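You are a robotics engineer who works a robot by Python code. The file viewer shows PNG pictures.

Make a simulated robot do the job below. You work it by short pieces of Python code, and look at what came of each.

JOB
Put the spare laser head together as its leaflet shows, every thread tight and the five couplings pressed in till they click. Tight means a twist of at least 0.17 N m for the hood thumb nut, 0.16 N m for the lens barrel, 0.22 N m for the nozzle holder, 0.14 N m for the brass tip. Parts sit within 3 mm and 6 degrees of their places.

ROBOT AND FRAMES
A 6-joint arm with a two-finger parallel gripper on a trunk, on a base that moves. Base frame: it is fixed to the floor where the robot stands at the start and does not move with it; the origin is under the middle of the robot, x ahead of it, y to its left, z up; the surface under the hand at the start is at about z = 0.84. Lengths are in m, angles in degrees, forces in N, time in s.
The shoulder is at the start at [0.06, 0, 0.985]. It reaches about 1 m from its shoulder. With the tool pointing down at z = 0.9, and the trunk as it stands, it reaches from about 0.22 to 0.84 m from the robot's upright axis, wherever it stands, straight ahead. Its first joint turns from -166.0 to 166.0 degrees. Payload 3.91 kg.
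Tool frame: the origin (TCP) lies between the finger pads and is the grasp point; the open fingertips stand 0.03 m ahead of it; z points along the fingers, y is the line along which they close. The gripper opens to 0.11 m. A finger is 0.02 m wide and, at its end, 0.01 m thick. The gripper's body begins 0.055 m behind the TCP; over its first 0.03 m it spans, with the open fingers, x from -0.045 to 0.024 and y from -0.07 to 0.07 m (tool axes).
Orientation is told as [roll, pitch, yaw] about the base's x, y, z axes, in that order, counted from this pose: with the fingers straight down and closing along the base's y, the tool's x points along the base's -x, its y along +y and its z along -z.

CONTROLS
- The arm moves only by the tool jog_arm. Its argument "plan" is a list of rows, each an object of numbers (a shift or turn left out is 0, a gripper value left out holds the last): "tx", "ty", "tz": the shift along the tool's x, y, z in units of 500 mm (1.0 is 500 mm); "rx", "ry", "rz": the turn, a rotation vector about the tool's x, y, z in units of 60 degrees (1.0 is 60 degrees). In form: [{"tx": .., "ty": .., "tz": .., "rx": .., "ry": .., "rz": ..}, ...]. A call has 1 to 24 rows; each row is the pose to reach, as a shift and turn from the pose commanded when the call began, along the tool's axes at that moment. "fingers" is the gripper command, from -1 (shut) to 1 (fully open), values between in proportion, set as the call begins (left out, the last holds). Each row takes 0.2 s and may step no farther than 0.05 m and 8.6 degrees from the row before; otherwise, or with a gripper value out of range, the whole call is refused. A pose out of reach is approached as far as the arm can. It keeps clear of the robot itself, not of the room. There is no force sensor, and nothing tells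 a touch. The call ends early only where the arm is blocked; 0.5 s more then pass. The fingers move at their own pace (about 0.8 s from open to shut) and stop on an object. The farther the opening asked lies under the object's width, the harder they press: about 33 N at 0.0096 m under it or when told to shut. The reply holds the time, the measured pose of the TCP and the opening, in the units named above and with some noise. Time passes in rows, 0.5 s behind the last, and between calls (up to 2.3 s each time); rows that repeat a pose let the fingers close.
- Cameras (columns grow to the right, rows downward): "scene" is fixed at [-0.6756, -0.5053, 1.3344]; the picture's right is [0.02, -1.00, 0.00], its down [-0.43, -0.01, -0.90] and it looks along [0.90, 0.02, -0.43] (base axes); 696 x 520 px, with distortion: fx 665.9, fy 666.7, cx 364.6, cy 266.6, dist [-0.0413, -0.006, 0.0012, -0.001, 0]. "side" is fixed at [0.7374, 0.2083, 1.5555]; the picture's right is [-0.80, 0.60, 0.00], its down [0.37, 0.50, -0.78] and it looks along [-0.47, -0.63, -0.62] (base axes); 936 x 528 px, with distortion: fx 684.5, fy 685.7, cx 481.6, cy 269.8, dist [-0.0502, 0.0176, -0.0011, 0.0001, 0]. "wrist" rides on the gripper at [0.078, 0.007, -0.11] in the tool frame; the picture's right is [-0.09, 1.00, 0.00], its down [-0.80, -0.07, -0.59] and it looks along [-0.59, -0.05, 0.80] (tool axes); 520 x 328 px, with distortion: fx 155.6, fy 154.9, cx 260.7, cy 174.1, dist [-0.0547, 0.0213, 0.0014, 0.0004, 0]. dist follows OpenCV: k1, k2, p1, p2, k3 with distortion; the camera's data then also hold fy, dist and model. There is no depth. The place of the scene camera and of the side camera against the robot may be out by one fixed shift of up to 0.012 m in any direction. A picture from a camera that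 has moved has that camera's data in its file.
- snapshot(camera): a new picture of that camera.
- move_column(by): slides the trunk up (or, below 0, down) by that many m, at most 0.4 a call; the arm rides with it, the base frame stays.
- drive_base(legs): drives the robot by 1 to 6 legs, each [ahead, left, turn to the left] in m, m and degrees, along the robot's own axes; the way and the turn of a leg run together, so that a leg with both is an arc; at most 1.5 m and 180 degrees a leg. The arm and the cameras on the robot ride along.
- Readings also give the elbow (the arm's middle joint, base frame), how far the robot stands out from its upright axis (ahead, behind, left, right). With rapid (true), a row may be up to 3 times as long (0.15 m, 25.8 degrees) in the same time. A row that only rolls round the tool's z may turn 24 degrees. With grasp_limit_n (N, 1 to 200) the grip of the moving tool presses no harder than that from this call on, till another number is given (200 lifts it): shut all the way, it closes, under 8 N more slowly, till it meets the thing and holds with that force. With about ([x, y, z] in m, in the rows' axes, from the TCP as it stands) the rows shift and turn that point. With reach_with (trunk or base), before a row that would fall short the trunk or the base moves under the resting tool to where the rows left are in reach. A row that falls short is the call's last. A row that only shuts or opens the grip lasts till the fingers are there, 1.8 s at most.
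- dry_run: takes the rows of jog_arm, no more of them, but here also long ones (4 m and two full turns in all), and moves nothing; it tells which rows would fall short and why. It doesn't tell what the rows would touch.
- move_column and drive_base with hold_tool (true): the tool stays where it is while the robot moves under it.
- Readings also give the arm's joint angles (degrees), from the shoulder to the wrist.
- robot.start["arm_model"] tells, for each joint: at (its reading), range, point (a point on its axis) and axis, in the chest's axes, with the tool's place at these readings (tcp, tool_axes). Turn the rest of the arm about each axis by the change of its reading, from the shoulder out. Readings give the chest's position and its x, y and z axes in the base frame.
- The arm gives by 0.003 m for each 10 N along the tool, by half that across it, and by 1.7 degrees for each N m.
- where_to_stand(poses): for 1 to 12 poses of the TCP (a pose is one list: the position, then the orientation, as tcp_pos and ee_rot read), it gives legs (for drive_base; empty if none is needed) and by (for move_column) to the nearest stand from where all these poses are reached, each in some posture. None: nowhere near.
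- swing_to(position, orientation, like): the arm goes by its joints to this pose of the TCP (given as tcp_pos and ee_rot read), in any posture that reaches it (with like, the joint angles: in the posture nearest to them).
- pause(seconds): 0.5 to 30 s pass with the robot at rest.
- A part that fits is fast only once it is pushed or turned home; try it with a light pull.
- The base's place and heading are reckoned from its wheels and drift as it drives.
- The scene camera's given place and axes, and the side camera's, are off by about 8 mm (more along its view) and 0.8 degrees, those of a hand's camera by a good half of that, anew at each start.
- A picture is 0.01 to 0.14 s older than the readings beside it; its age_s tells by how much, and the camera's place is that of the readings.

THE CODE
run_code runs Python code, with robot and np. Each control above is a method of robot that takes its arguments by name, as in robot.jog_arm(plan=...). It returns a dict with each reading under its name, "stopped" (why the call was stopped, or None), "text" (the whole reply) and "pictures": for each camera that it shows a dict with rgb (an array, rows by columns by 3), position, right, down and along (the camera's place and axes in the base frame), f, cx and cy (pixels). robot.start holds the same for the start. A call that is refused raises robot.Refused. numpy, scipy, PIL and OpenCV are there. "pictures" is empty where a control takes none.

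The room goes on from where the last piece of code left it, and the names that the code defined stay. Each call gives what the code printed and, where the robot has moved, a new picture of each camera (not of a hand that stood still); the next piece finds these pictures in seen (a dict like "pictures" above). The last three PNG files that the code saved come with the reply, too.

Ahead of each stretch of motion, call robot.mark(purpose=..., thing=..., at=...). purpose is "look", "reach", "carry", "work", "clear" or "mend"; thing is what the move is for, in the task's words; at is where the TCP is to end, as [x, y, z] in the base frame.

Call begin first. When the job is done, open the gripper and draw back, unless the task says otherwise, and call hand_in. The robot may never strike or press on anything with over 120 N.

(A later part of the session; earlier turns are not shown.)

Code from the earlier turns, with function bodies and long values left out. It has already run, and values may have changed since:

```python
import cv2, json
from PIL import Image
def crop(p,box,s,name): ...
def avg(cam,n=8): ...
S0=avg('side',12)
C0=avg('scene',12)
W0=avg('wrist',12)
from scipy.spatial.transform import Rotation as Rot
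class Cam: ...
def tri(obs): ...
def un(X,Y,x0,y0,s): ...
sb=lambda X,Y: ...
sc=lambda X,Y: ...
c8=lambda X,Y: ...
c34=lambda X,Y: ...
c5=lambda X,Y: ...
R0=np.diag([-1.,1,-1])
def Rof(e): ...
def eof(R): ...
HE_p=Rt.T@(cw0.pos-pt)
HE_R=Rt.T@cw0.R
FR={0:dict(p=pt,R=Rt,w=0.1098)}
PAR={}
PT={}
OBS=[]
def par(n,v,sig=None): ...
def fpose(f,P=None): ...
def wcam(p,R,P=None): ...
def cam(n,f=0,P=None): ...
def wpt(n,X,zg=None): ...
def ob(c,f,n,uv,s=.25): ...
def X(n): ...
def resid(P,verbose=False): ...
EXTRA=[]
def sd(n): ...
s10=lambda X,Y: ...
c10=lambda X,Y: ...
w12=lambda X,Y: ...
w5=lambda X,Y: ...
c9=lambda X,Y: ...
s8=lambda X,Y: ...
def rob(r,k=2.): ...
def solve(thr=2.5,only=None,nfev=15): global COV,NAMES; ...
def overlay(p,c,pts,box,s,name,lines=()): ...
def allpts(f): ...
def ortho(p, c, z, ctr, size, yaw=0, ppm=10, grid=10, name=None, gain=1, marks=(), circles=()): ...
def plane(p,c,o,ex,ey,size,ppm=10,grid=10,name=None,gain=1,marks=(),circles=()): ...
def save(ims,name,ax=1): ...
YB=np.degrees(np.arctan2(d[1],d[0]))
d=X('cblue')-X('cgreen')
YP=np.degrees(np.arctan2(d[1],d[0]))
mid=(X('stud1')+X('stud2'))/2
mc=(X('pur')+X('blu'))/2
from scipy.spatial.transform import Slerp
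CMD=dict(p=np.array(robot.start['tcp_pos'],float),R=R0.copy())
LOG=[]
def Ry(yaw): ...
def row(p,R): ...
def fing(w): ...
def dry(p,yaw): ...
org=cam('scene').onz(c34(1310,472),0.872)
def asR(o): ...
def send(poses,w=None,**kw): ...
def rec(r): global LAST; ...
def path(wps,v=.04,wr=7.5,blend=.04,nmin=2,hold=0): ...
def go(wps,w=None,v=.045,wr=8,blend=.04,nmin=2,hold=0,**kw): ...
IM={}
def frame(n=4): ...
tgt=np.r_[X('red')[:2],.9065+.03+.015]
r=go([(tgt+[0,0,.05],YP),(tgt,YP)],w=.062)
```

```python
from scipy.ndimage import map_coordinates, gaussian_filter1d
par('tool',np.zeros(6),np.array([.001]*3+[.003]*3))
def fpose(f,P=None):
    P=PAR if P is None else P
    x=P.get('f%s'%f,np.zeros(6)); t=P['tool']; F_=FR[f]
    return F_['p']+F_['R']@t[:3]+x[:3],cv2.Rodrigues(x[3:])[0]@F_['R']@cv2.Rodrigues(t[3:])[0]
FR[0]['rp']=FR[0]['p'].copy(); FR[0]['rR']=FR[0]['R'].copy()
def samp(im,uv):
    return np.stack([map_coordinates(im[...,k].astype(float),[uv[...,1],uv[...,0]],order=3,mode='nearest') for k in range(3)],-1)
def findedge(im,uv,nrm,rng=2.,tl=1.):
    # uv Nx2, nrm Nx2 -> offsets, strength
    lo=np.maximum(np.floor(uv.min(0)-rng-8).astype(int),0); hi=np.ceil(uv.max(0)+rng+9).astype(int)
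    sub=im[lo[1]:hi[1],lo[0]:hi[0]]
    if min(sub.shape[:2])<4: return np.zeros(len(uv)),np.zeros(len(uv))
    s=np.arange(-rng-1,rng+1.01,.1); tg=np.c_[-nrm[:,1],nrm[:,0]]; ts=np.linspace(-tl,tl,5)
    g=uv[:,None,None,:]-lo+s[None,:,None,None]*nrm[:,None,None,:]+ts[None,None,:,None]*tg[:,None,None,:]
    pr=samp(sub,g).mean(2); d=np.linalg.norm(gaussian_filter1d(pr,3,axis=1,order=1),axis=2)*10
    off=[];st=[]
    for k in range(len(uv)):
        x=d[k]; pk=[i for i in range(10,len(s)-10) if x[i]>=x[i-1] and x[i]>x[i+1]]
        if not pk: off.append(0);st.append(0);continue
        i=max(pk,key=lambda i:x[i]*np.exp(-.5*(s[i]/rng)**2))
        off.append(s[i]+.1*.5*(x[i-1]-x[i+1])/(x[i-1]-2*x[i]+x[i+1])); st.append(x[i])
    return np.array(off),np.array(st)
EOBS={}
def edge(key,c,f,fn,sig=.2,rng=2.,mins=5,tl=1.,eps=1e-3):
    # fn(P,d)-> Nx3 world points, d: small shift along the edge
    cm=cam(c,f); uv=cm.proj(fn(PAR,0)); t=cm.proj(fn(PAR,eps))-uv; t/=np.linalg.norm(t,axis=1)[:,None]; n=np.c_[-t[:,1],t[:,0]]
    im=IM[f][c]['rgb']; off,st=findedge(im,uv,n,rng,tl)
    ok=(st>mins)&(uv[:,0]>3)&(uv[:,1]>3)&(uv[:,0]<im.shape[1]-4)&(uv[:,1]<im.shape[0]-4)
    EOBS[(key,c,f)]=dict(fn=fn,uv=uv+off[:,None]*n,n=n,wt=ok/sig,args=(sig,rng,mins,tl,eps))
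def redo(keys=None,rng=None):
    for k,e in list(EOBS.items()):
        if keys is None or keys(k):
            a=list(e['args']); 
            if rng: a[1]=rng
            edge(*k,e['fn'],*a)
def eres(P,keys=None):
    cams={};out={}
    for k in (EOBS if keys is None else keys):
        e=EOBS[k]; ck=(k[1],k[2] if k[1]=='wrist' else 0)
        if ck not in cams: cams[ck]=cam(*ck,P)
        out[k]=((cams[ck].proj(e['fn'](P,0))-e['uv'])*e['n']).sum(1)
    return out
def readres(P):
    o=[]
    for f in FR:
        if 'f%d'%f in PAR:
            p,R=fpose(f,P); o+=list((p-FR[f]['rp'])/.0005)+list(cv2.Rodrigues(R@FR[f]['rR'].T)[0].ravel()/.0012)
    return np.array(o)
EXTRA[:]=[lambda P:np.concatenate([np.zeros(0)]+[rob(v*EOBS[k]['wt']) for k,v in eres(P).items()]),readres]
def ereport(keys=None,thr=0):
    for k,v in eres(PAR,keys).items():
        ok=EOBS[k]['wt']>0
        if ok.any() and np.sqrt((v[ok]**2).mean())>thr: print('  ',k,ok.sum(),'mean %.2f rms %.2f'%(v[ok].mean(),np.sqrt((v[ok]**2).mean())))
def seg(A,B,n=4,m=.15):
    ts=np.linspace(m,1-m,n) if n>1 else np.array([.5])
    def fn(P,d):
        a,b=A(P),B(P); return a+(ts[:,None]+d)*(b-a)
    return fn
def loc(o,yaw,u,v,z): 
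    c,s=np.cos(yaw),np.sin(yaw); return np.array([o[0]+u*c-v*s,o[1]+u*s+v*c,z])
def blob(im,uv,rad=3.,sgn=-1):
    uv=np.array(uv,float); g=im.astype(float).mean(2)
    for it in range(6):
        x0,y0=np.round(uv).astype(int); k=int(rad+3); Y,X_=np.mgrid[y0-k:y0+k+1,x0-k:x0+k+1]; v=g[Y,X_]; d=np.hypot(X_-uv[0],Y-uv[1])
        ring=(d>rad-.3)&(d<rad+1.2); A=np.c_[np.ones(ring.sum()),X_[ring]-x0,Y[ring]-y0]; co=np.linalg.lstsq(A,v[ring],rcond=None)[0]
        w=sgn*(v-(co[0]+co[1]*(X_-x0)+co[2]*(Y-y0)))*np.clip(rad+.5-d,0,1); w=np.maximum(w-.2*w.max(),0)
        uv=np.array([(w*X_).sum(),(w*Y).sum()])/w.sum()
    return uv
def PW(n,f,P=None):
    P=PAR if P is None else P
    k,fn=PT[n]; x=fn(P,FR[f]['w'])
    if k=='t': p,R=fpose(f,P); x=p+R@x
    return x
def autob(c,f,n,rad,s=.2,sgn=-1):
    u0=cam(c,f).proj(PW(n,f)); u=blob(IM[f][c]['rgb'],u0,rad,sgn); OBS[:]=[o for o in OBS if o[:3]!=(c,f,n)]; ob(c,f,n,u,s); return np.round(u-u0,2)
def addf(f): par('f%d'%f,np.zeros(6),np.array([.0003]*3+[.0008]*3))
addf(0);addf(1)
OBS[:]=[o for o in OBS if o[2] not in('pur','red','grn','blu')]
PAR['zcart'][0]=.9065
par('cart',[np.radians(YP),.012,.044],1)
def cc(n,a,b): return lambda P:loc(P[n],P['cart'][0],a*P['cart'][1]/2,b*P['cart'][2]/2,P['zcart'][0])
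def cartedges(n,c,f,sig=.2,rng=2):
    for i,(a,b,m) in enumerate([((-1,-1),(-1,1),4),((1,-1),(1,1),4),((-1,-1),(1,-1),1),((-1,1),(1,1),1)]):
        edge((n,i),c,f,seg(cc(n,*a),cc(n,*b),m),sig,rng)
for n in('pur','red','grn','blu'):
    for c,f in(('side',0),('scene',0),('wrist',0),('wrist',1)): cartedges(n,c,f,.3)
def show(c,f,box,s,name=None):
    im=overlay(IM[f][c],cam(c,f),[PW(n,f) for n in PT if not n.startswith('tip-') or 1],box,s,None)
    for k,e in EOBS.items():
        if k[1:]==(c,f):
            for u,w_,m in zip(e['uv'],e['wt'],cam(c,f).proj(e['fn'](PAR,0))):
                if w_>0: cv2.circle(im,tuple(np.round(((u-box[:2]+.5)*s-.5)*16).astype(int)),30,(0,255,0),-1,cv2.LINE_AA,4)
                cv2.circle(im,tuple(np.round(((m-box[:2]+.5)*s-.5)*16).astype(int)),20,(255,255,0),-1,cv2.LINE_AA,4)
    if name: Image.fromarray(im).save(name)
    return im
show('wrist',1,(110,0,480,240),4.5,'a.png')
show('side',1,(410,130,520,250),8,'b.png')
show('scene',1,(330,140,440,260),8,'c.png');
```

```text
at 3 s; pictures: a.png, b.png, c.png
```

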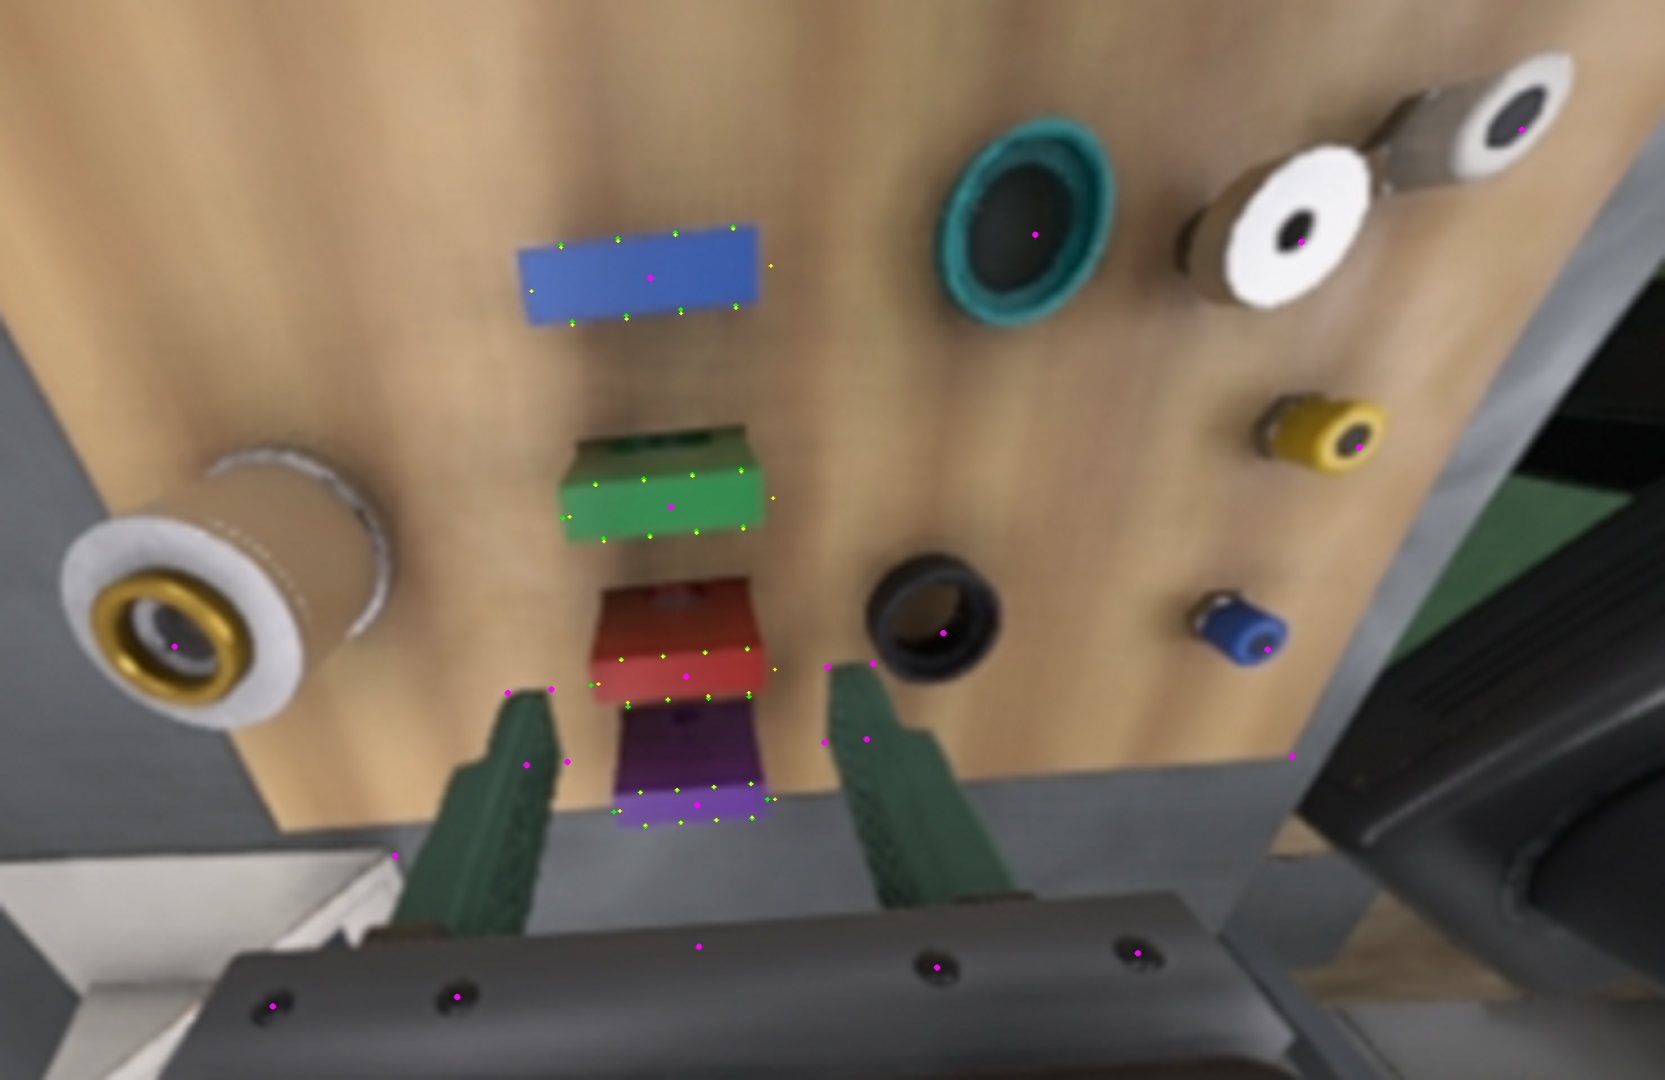

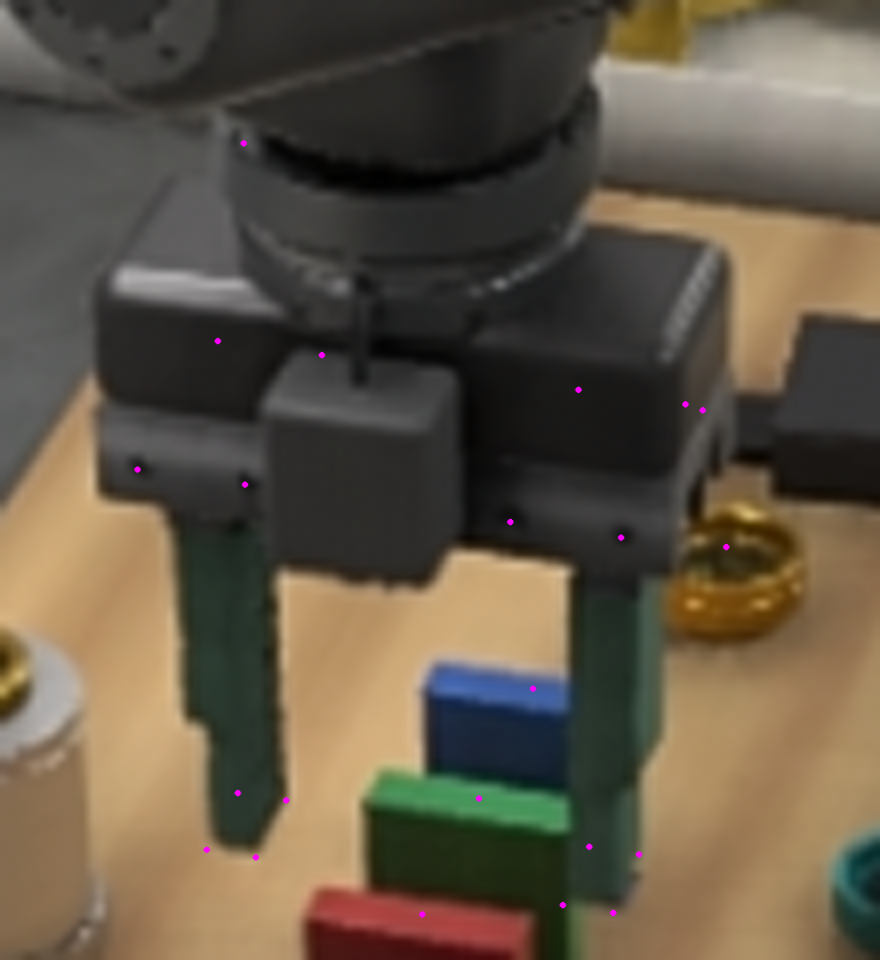

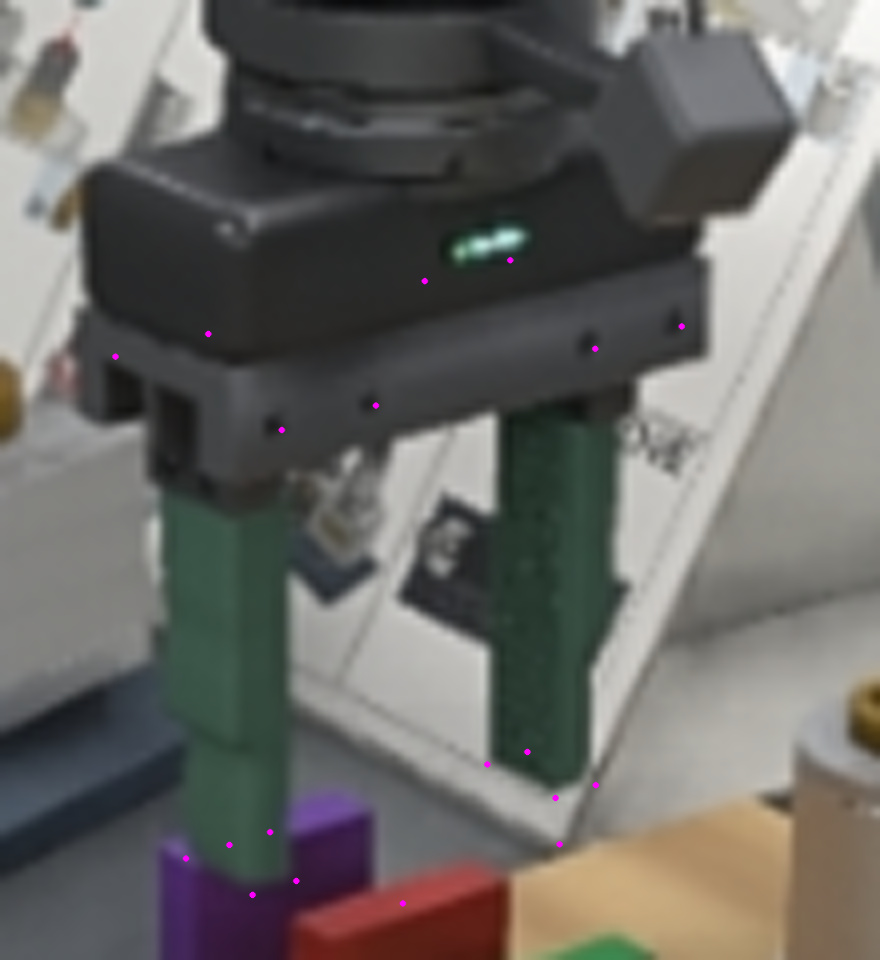

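```python
a=lambda X,Y:un(X,Y,110,0,4.5); b=lambda X,Y:un(X,Y,410,130,8); c=lambda X,Y:un(X,Y,330,140,8)
for n,uv in [('bs-2',b(141,466)),('bs+1',b(514,519)),('bs+2',b(624,535))]: ob('side',1,n,uv,.25)
for n,uv in [('s+2',c(273,425)),('s+1',c(369,402)),('s-1',c(588,342)),('s-2',c(675,320))]: ob('scene',1,n,uv,.25)
for n,uv,s in [('nut1',a(1295,232),.25),('cwhite',a(1516,117),.4),('cyellow',a(1353,440),.25),('cblue',a(1261,643),.3),('bd1',a(1291,754),.4)]: ob('wrist',1,n,uv,s)
wpt('bd3',cam('wrist',1).onz(a(281,832),.8586),'zb'); ob('wrist',1,'bd3',a(281,832),.4); ob('wrist',0,'bd3',w5(460,803),.4); ob('side',0,'bd3',sb(73,834),.5)
for n in('pur','red','grn','blu'): PAR[n]+=np.array([.62,-.78])*.0015
redo(rng=2.5)
solve(nfev=8); redo(rng=1.5); solve(nfev=8); ereport(thr=.3)
for n in ['side','scene','wrist','tool','f0','f1','scr','zb','zh','zbody','h_y','red','zcart','cart']: print(n,PAR[n],sd(n))
print(fpose(1)[0],eof(fpose(1)[1]))
show('wrist',1,(110,0,480,240),4.5,'a.png');
```

```text
rms px 0.24116442238525507 cost 89.96995472525354 n 108
  out ('side', 0, 'hoodA') [-0.351  -0.5599]
  out ('scene', 0, 'bodyc3') [-0.8332 -1.0212]
rms px 0.2418903642251259 cost 75.9344647484457 n 108
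  out ('side', 0, 'hoodA') [-0.3296 -0.5601]
  out ('scene', 0, 'bodyc3') [-0.842  -1.0564]
   (('red', 3), 'side', 0) 1 mean 0.61 rms 0.61
   (('red', 1), 'wrist', 0) 4 mean -0.07 rms 0.38
   (('red', 1), 'wrist', 1) 4 mean -0.56 rms 0.64
   (('grn', 3), 'side', 0) 1 mean 0.55 rms 0.55
   (('grn', 3), 'wrist', 1) 1 mean -0.32 rms 0.32
   (('blu', 3), 'side', 0) 1 mean 0.33 rms 0.33
side [-0.0071  0.0022 -0.0116  0.0062 -0.0029 -0.0027] [0.0017 0.0016 0.0013 0.0008 0.0016 0.0017]
scene [-0.0056  0.006  -0.0078 -0.0082  0.0101  0.004 ] [0.0018 0.0019 0.0013 0.0011 0.0019 0.0011]
wrist [ 0.0045 -0.0041  0.0017 -0.001   0.0103  0.0055] [0.0003 0.0002 0.0004 0.0014 0.0015 0.0015]
tool [0.0004 0.0001 0.0001 0.0004 0.0001 0.0001] [0.0004 0.0004 0.0004 0.0009 0.0009 0.001 ]
f0 [ 0.     -0.0001  0.      0.      0.0002  0.0005] [0.0003 0.0003 0.0003 0.0007 0.0007 0.0007]
f1 [-0.0001  0.0001 -0.      0.0001 -0.0001 -0.0005] [0.0003 0.0003 0.0003 0.0007 0.0007 0.0007]
scr [ 0.0234  0.0251  0.0458 -0.0637] [0.0003 0.0001 0.0001 0.0003]
zb [0.8572] [0.0006]
zh [0.905] [0.0006]
zbody [0.9191] [0.0006]
h_y [ 0.4534 -0.327 ] [0.0006 0.0006]
red [ 0.2307 -0.512 ] [0.0004 0.0004]
zcart [0.9053] [0.0005]
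cart [0.6691 0.0121 0.0439] [0.0041 0.0001 0.0002]
[ 0.2296 -0.5095  0.9528] [ 0.2442 -0.019  38.3744]
at 3 s; pictures: a.png
```

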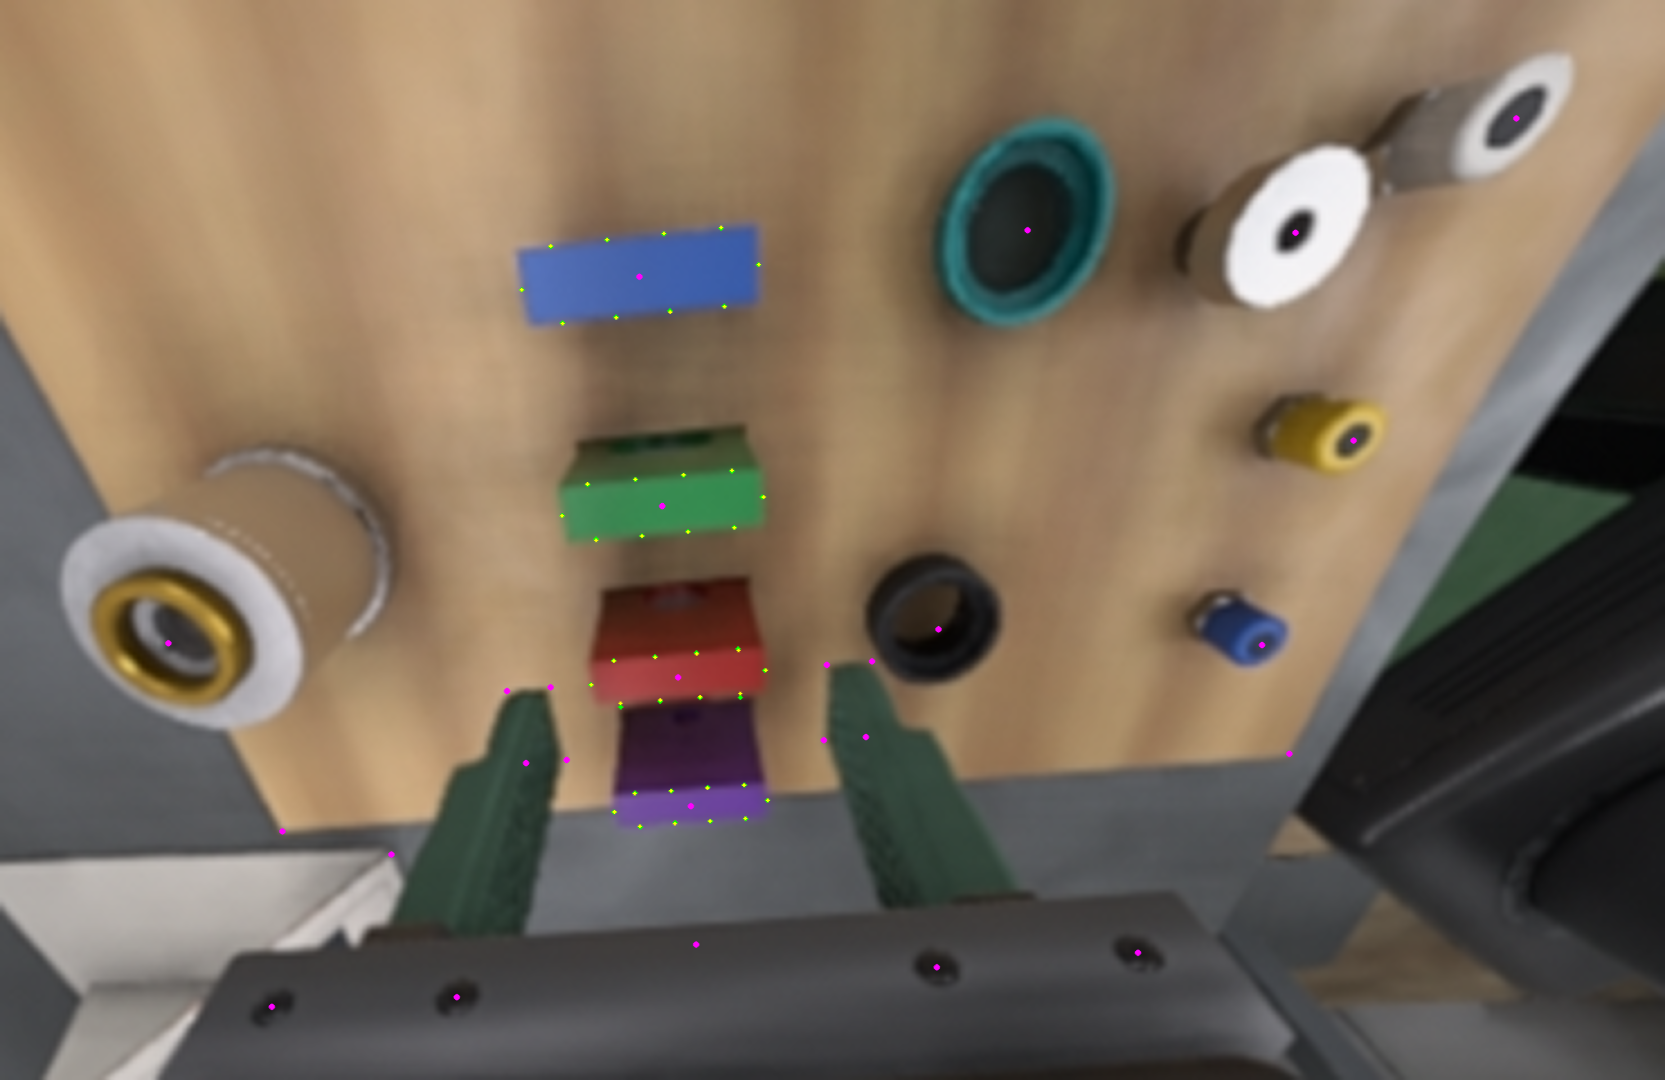

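```python
def uv_(yaw):
    a=np.radians(yaw); return np.array([np.cos(a),np.sin(a),0]),np.array([-np.sin(a),np.cos(a),0])
EZ=np.array([0,0,1.])
u,v=uv_(np.degrees(PAR['cart'][0])); ub,vb=uv_(YB)
mid=(X('stud1')+X('stud2'))/2; mid[2]=PAR['zbody'][0]
i1=plane(S0,cam('side'),X('pur')+u*.006-[0,0,.03],v,EZ,(70,80),8)
i2=plane(C0,cam('scene'),X('blu')-u*.006-[0,0,.03],-v,EZ,(70,80),8)
i3=plane(S0,cam('side'),mid+ub*.088-[0,0,.03],vb,EZ,(70,80),8,gain=1.5)
save([i1,i2,i3],'a.png')
hm=(X('hoodA')+X('hoodB'))/2; d=X('hoodB')-X('hoodA'); YH=np.degrees(np.arctan2(d[1],d[0])); print(hm,YH,np.linalg.norm(d),np.linalg.norm(X('stud1')-X('stud2')))
crop(C0,(420,325,545,430),12,'b.png')
crop(IM[1]['side'],(485,150,625,240),11,'c.png')
```

```text
[-0.0254 -0.635   0.8638] 133.86271144891623 0.14098410894484115 0.13984734347571248
at 3 s; pictures: a.png, b.png, c.png
```

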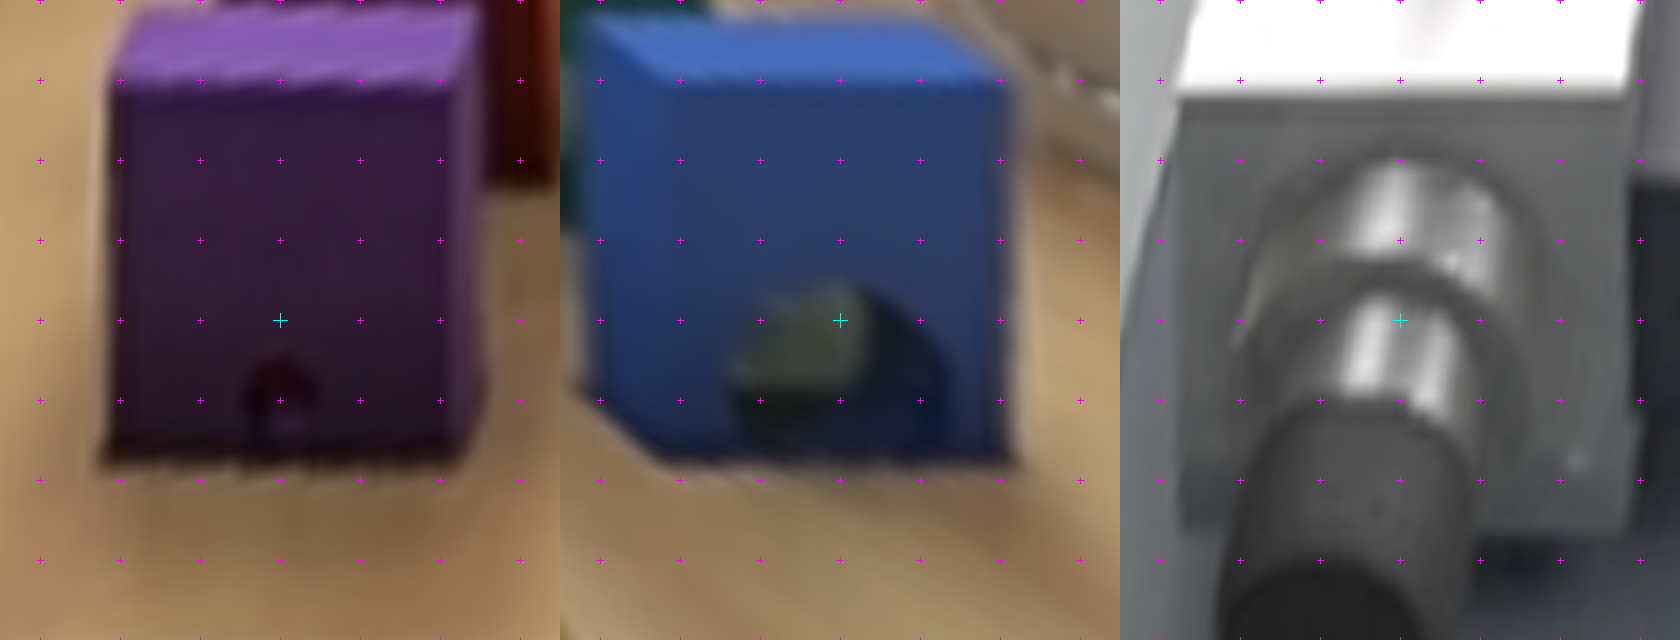

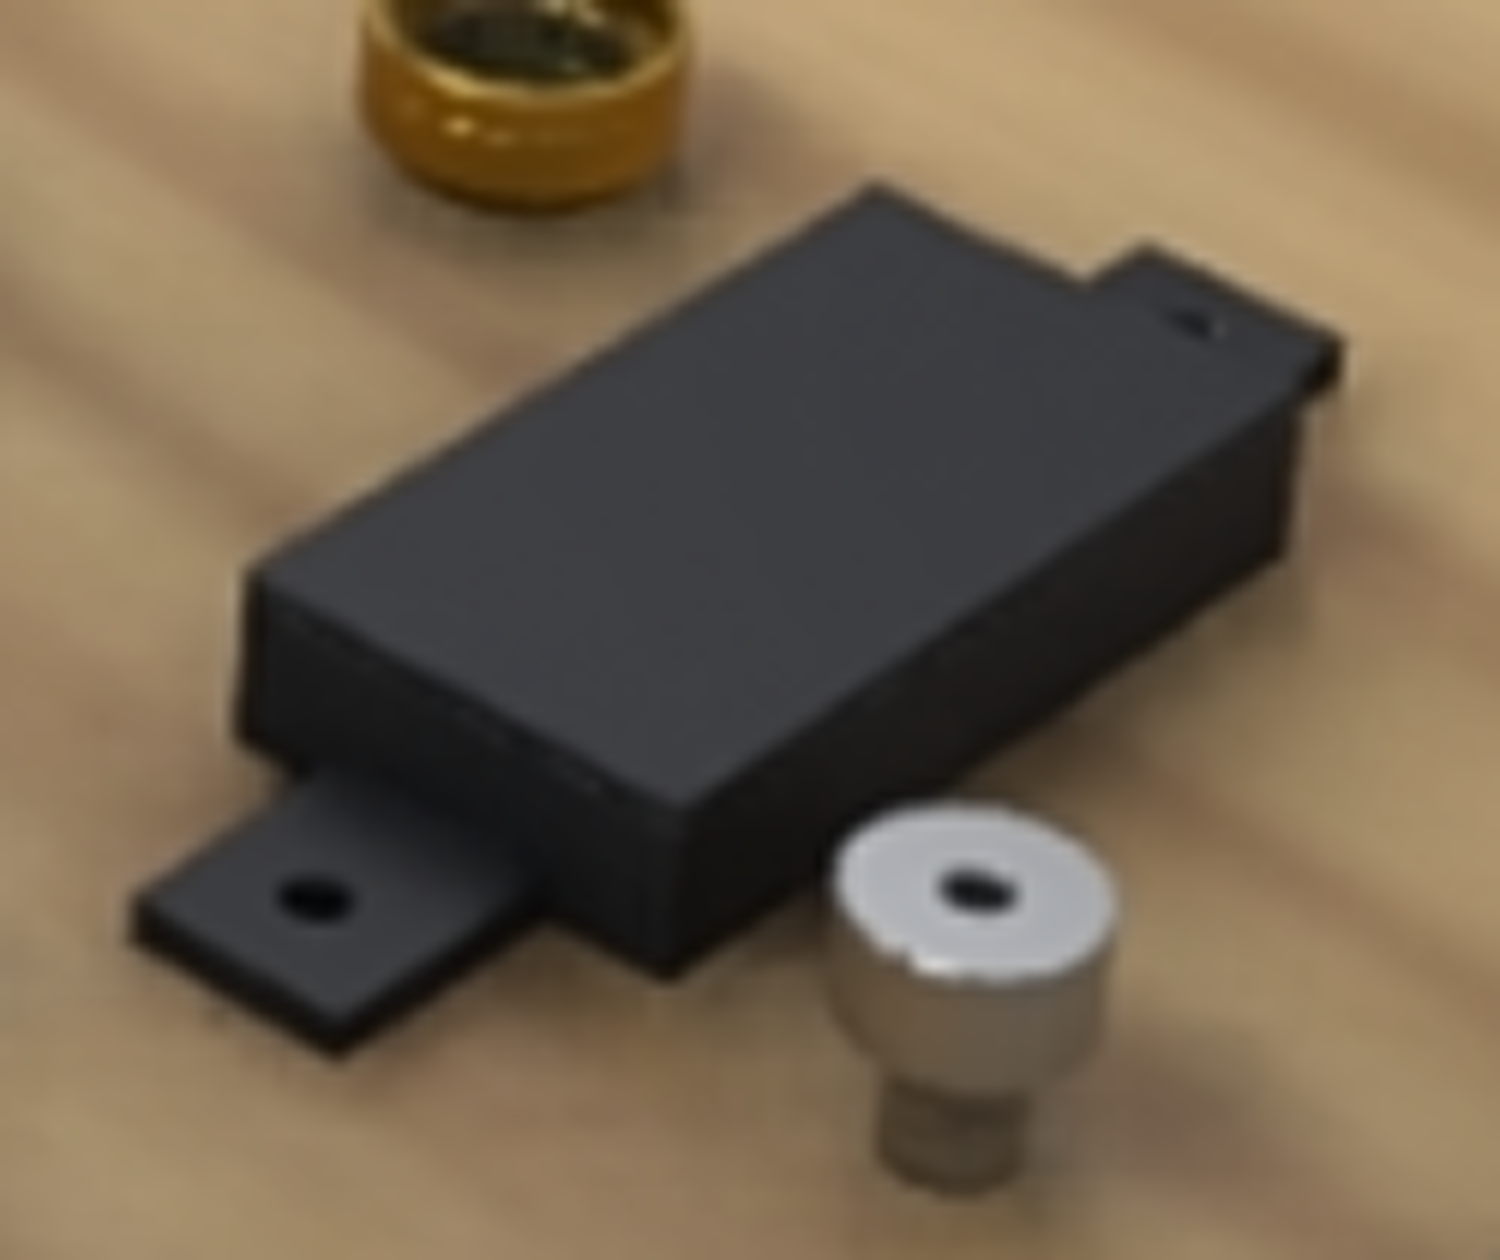

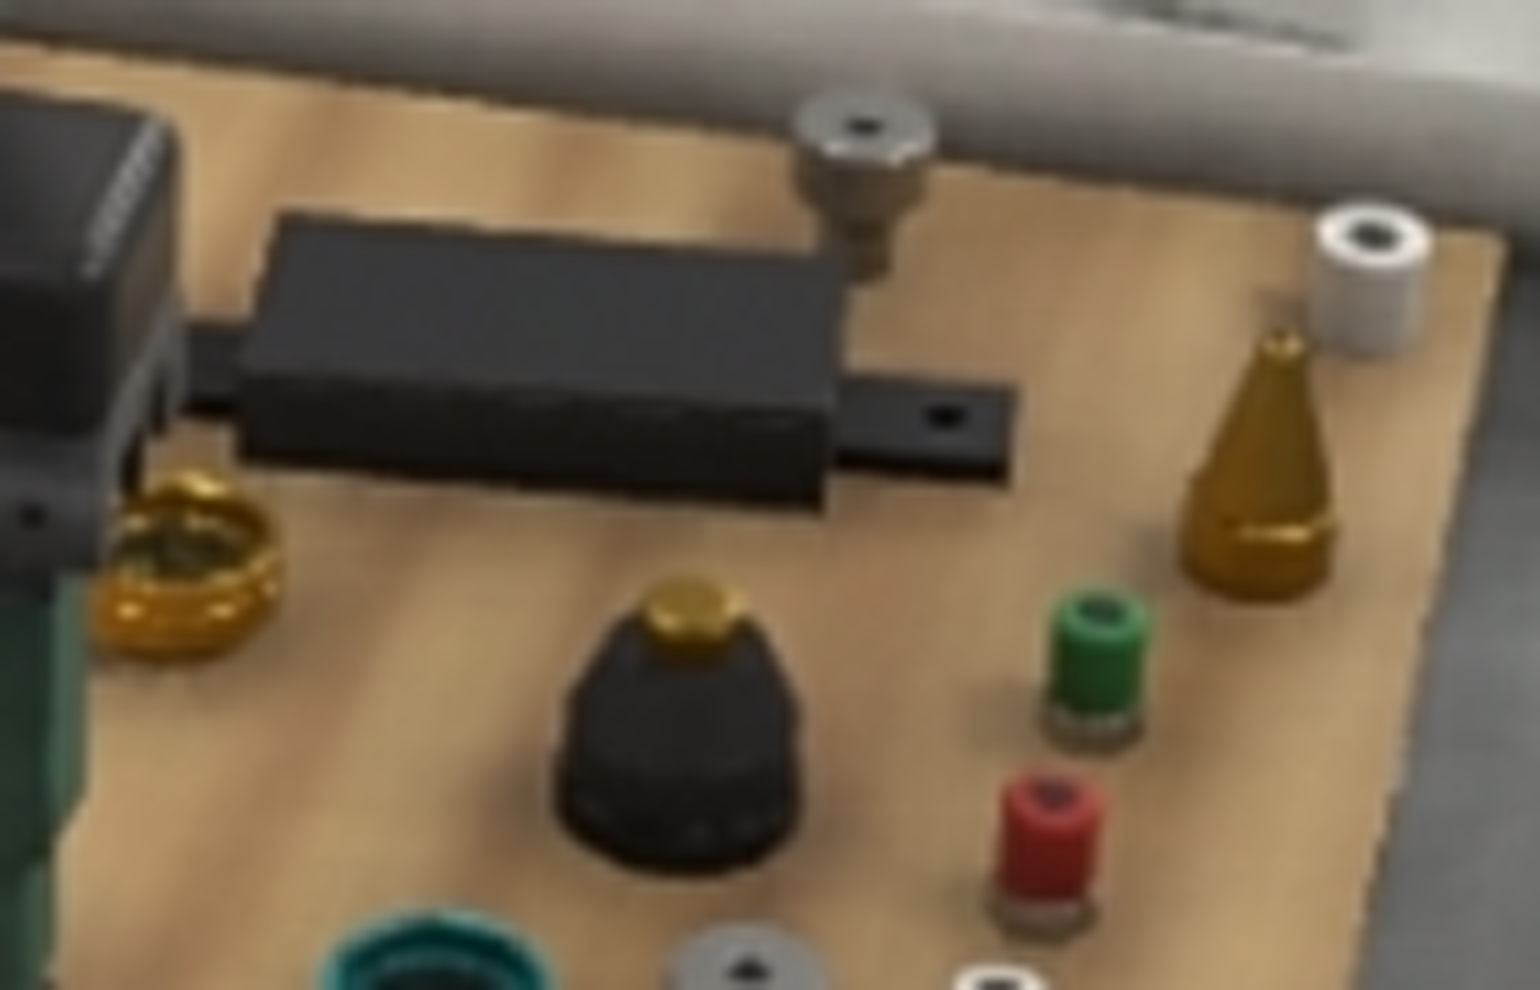

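```python
def now():
    cw=Cam(robot.snapshot(camera='wrist')['pictures']['wrist']); R=cw.R@HE_R.T; p=cw.pos-R@HE_p; t=PAR['tool']
    return p+R@t[:3],R@cv2.Rodrigues(t[3:])[0]
OFF=np.zeros(3)
def upd(show=True):
    global OFF
    p,R=now(); OFF=p-CMD['p']
    if show: print('   now',p,'off mm',np.round(OFF*1e3,2),'rot err',np.round(Rot.from_matrix(R@CMD['R'].T).as_rotvec(degrees=True),2))
def dev(tag=''):
    p,R=now(); d=(p-CMD['p']-OFF)*1e3
    print('   %s now'%tag,p,'dev mm',np.round(d,2),'rot err',np.round(Rot.from_matrix(R@CMD['R'].T).as_rotvec(degrees=True),2)); return d
def G(wps,**kw): return go([(np.array(p)-OFF,o) for p,o in wps],**kw)
def grip(w=0,n=30,rows=1): return send([(CMD['p'],CMD['R'])]*rows,w,grasp_limit_n=n)
def mark(pu,th,at): robot.mark(purpose=pu,thing=th,at=[round(float(x),4) for x in at])
upd()
YP=np.degrees(PAR['cart'][0])
t=X('red')+[0,0,.03-.011]
G([(t,YP)],v=.015); dev()
grip(0,25); dev()
f=frame()
show('wrist',f,(190,90,340,220),8,'a.png');
```

```text
now [ 0.2297 -0.5096  0.9528] off mm [0.63 1.52 1.28] rot err [0.2  0.14 0.03]
t3.5 tcp [ 0.2296 -0.5128  0.9238] rot [0.2, 0.0, 38.4] err mm [-0.4  0.7  0.7] deg [0.16 0.12 0.06] w 0.0618 j7 -103.0 chest z 0.9857 
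    now [ 0.2302 -0.5124  0.9242] dev mm [-0.48 -0.41 -0.16] rot err [ 0.19  0.23 -0.  ]
t4.8 tcp [ 0.2292 -0.5127  0.9236] rot [0.2, 0.0, 38.4] err mm [-0.8  0.8  0.5] deg [0.16 0.12 0.06] w 0.0433 j7 -103.0 chest z 0.9857 
    now [ 0.2298 -0.5124  0.924 ] dev mm [-0.83 -0.37 -0.37] rot err [ 0.17  0.31 -0.  ]
frame 2 cam-derived [ 0.2302 -0.5122  0.9241] [ 0.347   0.1302 38.3404]
at 5 s; pictures: scene, wrist, side, a.png
```

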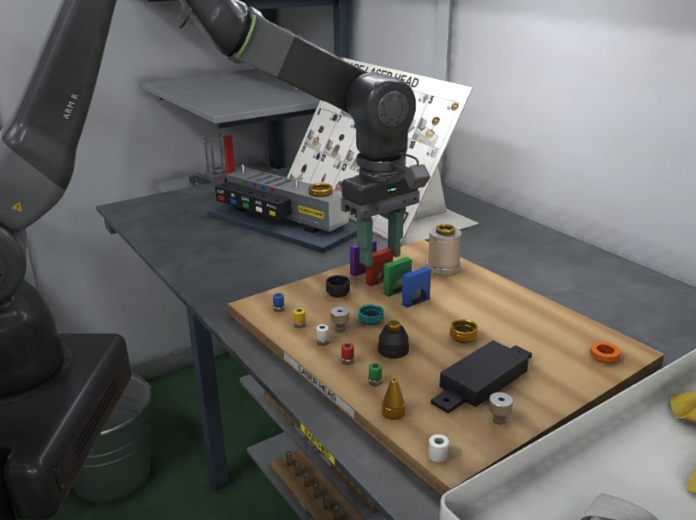

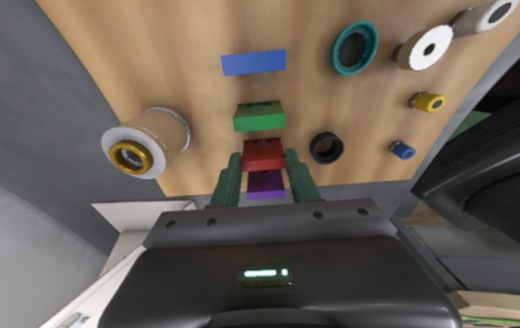

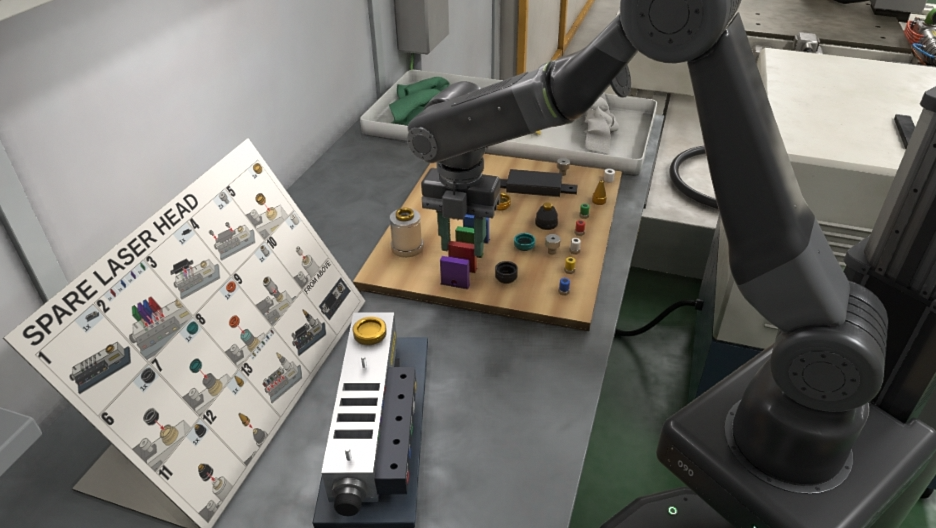

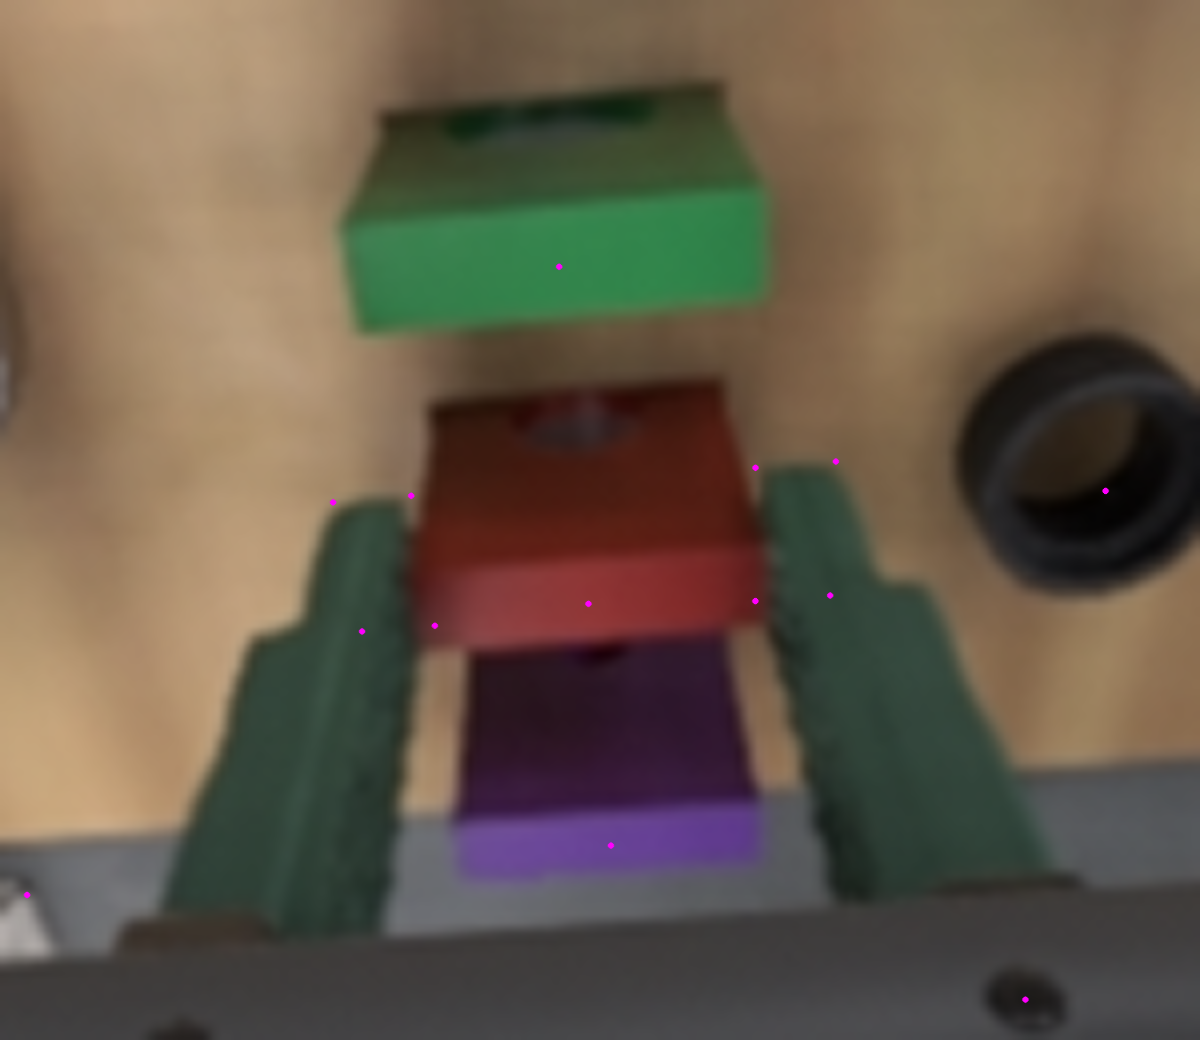

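```python
addf(2)
for n in('pur','grn','blu'): cartedges(n,'wrist',2,.3,1.5)
for n,rad in(('nut1',6),('cyellow',5)): print(autob('wrist',2,n,rad,.3))
m_=mid+ub*.001
par('body',[m_[0],m_[1],np.radians(YB)],1); par('bdim',[.0237,.0128,.0445,.028,.087,-.17],.01); par('bloom',[0.0],.001)
def B(P,u,v,z=None): return loc(P['body'],P['body'][2],u,v,P['zbody'][0] if z is None else z)
def slotc(i,a,b,c_):
    def fn(P):
        d=P['bdim']; bl=P['bloom'][0] if c_=='side' else 0
        return B(P,(i-1.5)*d[0]+a*(d[1]/2-bl*1.3),b*(d[2]/2-bl))
    return fn
def slotedges(i,c_,f,which=(0,1,2,3),sig=.2,rng=2):
    for j,(a,b,m) in enumerate([((-1,-1),(-1,1),4),((1,-1),(1,1),4),((-1,-1),(1,-1),1),((-1,1),(1,1),1)]):
        if j in which: edge(('slot',i,j),c_,f,seg(slotc(i,*a,c_),slotc(i,*b,c_),m),sig,rng)
def bodyside(c_,f,sg,u0,u1,n=6,sig=.25,rng=2,tag=0):
    h=lambda P:sg*(P['bdim'][3]+(P['bloom'][0] if c_=='side' else 0))
    edge(('bside',sg,tag),c_,f,seg(lambda P:B(P,u0,h(P)),lambda P:B(P,u1,h(P)),n,0.02),sig,rng)
def bodyend(c_,f,k,sig=.25,rng=2):
    h=lambda P:P['bdim'][k]+np.sign(P['bdim'][k])*(P['bloom'][0]*1.3 if c_=='side' else 0)
    edge(('bend',k),c_,f,seg(lambda P:B(P,h(P),-.02),lambda P:B(P,h(P),.024),3,0.02),sig,rng)
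x=X('bodyc1')-m_; print(x@ub,x@vb); PAR['bdim'][5]=x@ub
for i in range(4): slotedges(i,'side',0)
bodyside('side',0,1,-.16,.08); bodyside('side',0,-1,-.11,.08); bodyend('side',0,4); bodyend('side',0,5)
bodyside('wrist',0,1,-.16,-.03,4,.3); bodyend('wrist',0,5,.3)
bodyside('scene',0,1,-.16,-.05,4,.4); bodyend('scene',0,5,.4)
OBS[:]=[o for o in OBS if o[2] not in('bodyc3','bodyc1')]
solve(nfev=6); redo(rng=1.5); solve(nfev=6); ereport(thr=.35)
for n in ['tool','f0','f1','f2','scr','zb','zh','zbody','body','bdim','bloom','red','zcart','cart']: print(n,PAR[n],sd(n))
YB=np.degrees(PAR['body'][2]); ub,vb=uv_(YB)
def slot(i): return B(PAR,(i-1.5)*PAR['bdim'][0],0)
p,R=fpose(2); held=R.T@(X('red')-p); print('held',held,YB)
t=slot(0)+[0,0,.08+.012]
mark('carry','red cartridge',slot(0)+[0,0,.032])
p0=CMD['p']+OFF
G([(p0+[0,0,.025],YP),(np.r_[p0[:2],1.04],YP),(np.r_[t[:2],1.04],YB),(t,YB)],blend=.03); dev()
f=frame()
show('wrist',f,(190,70,340,220),8,'a.png'); show('side',f,(300,270,420,460),7,'b.png'); show('scene',f,(210,60,340,220),7,'c.png');
```

```text
[-0.57 -0.03]
[-0.61  0.16]
-0.17158706284343045 0.028161862128412877
rms px 0.22697945523826266 cost 92.85428491222657 n 105
  out ('side', 0, 'hoodA') [-0.3382 -0.544 ]
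rms px 0.22739158810436685 cost 88.76533353468358 n 105
  out ('side', 0, 'hoodA') [-0.3338 -0.5432]
   (('red', 3), 'side', 0) 1 mean 0.62 rms 0.62
   (('red', 1), 'wrist', 0) 4 mean -0.09 rms 0.39
   (('red', 1), 'wrist', 1) 4 mean -0.61 rms 0.68
   (('grn', 3), 'side', 0) 1 mean 0.58 rms 0.58
tool [ 0.0005  0.0001  0.0002  0.0011 -0.0005 -0.0002] [0.0003 0.0003 0.0003 0.0008 0.0008 0.0008]
f0 [ 0.0001 -0.0002  0.0001  0.0001  0.0003  0.0003] [0.0002 0.0002 0.0002 0.0006 0.0007 0.0007]
f1 [-0.0002 -0.0001 -0.0002  0.      0.0001 -0.0009] [0.0002 0.0002 0.0002 0.0007 0.0007 0.0006]
f2 [-0.      0.0002  0.0001  0.     -0.0005  0.0006] [0.0002 0.0002 0.0002 0.0007 0.0007 0.0006]
scr [ 0.0233  0.0252  0.0459 -0.0638] [0.0003 0.0001 0.0001 0.0003]
zb [0.8567] [0.0006]
zh [0.9045] [0.0005]
zbody [0.9183] [0.0006]
body [ 0.5312 -0.302   0.941 ] [0.0007 0.0007 0.0021]
bdim [ 0.024   0.0118  0.0439  0.0285  0.0883 -0.1726] [0.0001 0.0014 0.0011 0.0005 0.0007 0.0007]
bloom [-0.0003] [0.0005]
red [ 0.2305 -0.5123] [0.0003 0.0003]
zcart [0.905] [0.0004]
cart [0.6691 0.012  0.044 ] [0.0033 0.0001 0.0002]
held [-0.0006 -0.0007  0.0189] 53.91519536586437
t8.6 tcp [ 0.5071 -0.3321  1.009 ] rot [0.1, 0.2, 54.0] err mm [-2.2  0.5 -0. ] deg [-0.1   0.2   0.08] w 0.0433 j7 -83.5 chest z 0.984 
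    now [ 0.5073 -0.3311  1.008 ] dev mm [-2.63 -0.   -2.26] rot err [-0.11  0.31 -0.07]
frame 3 cam-derived [ 0.5077 -0.3307  1.0083] [ 0.2492  0.3009 53.8314]
at 9 s; pictures: scene, wrist, side, a.png, b.png, c.png
```

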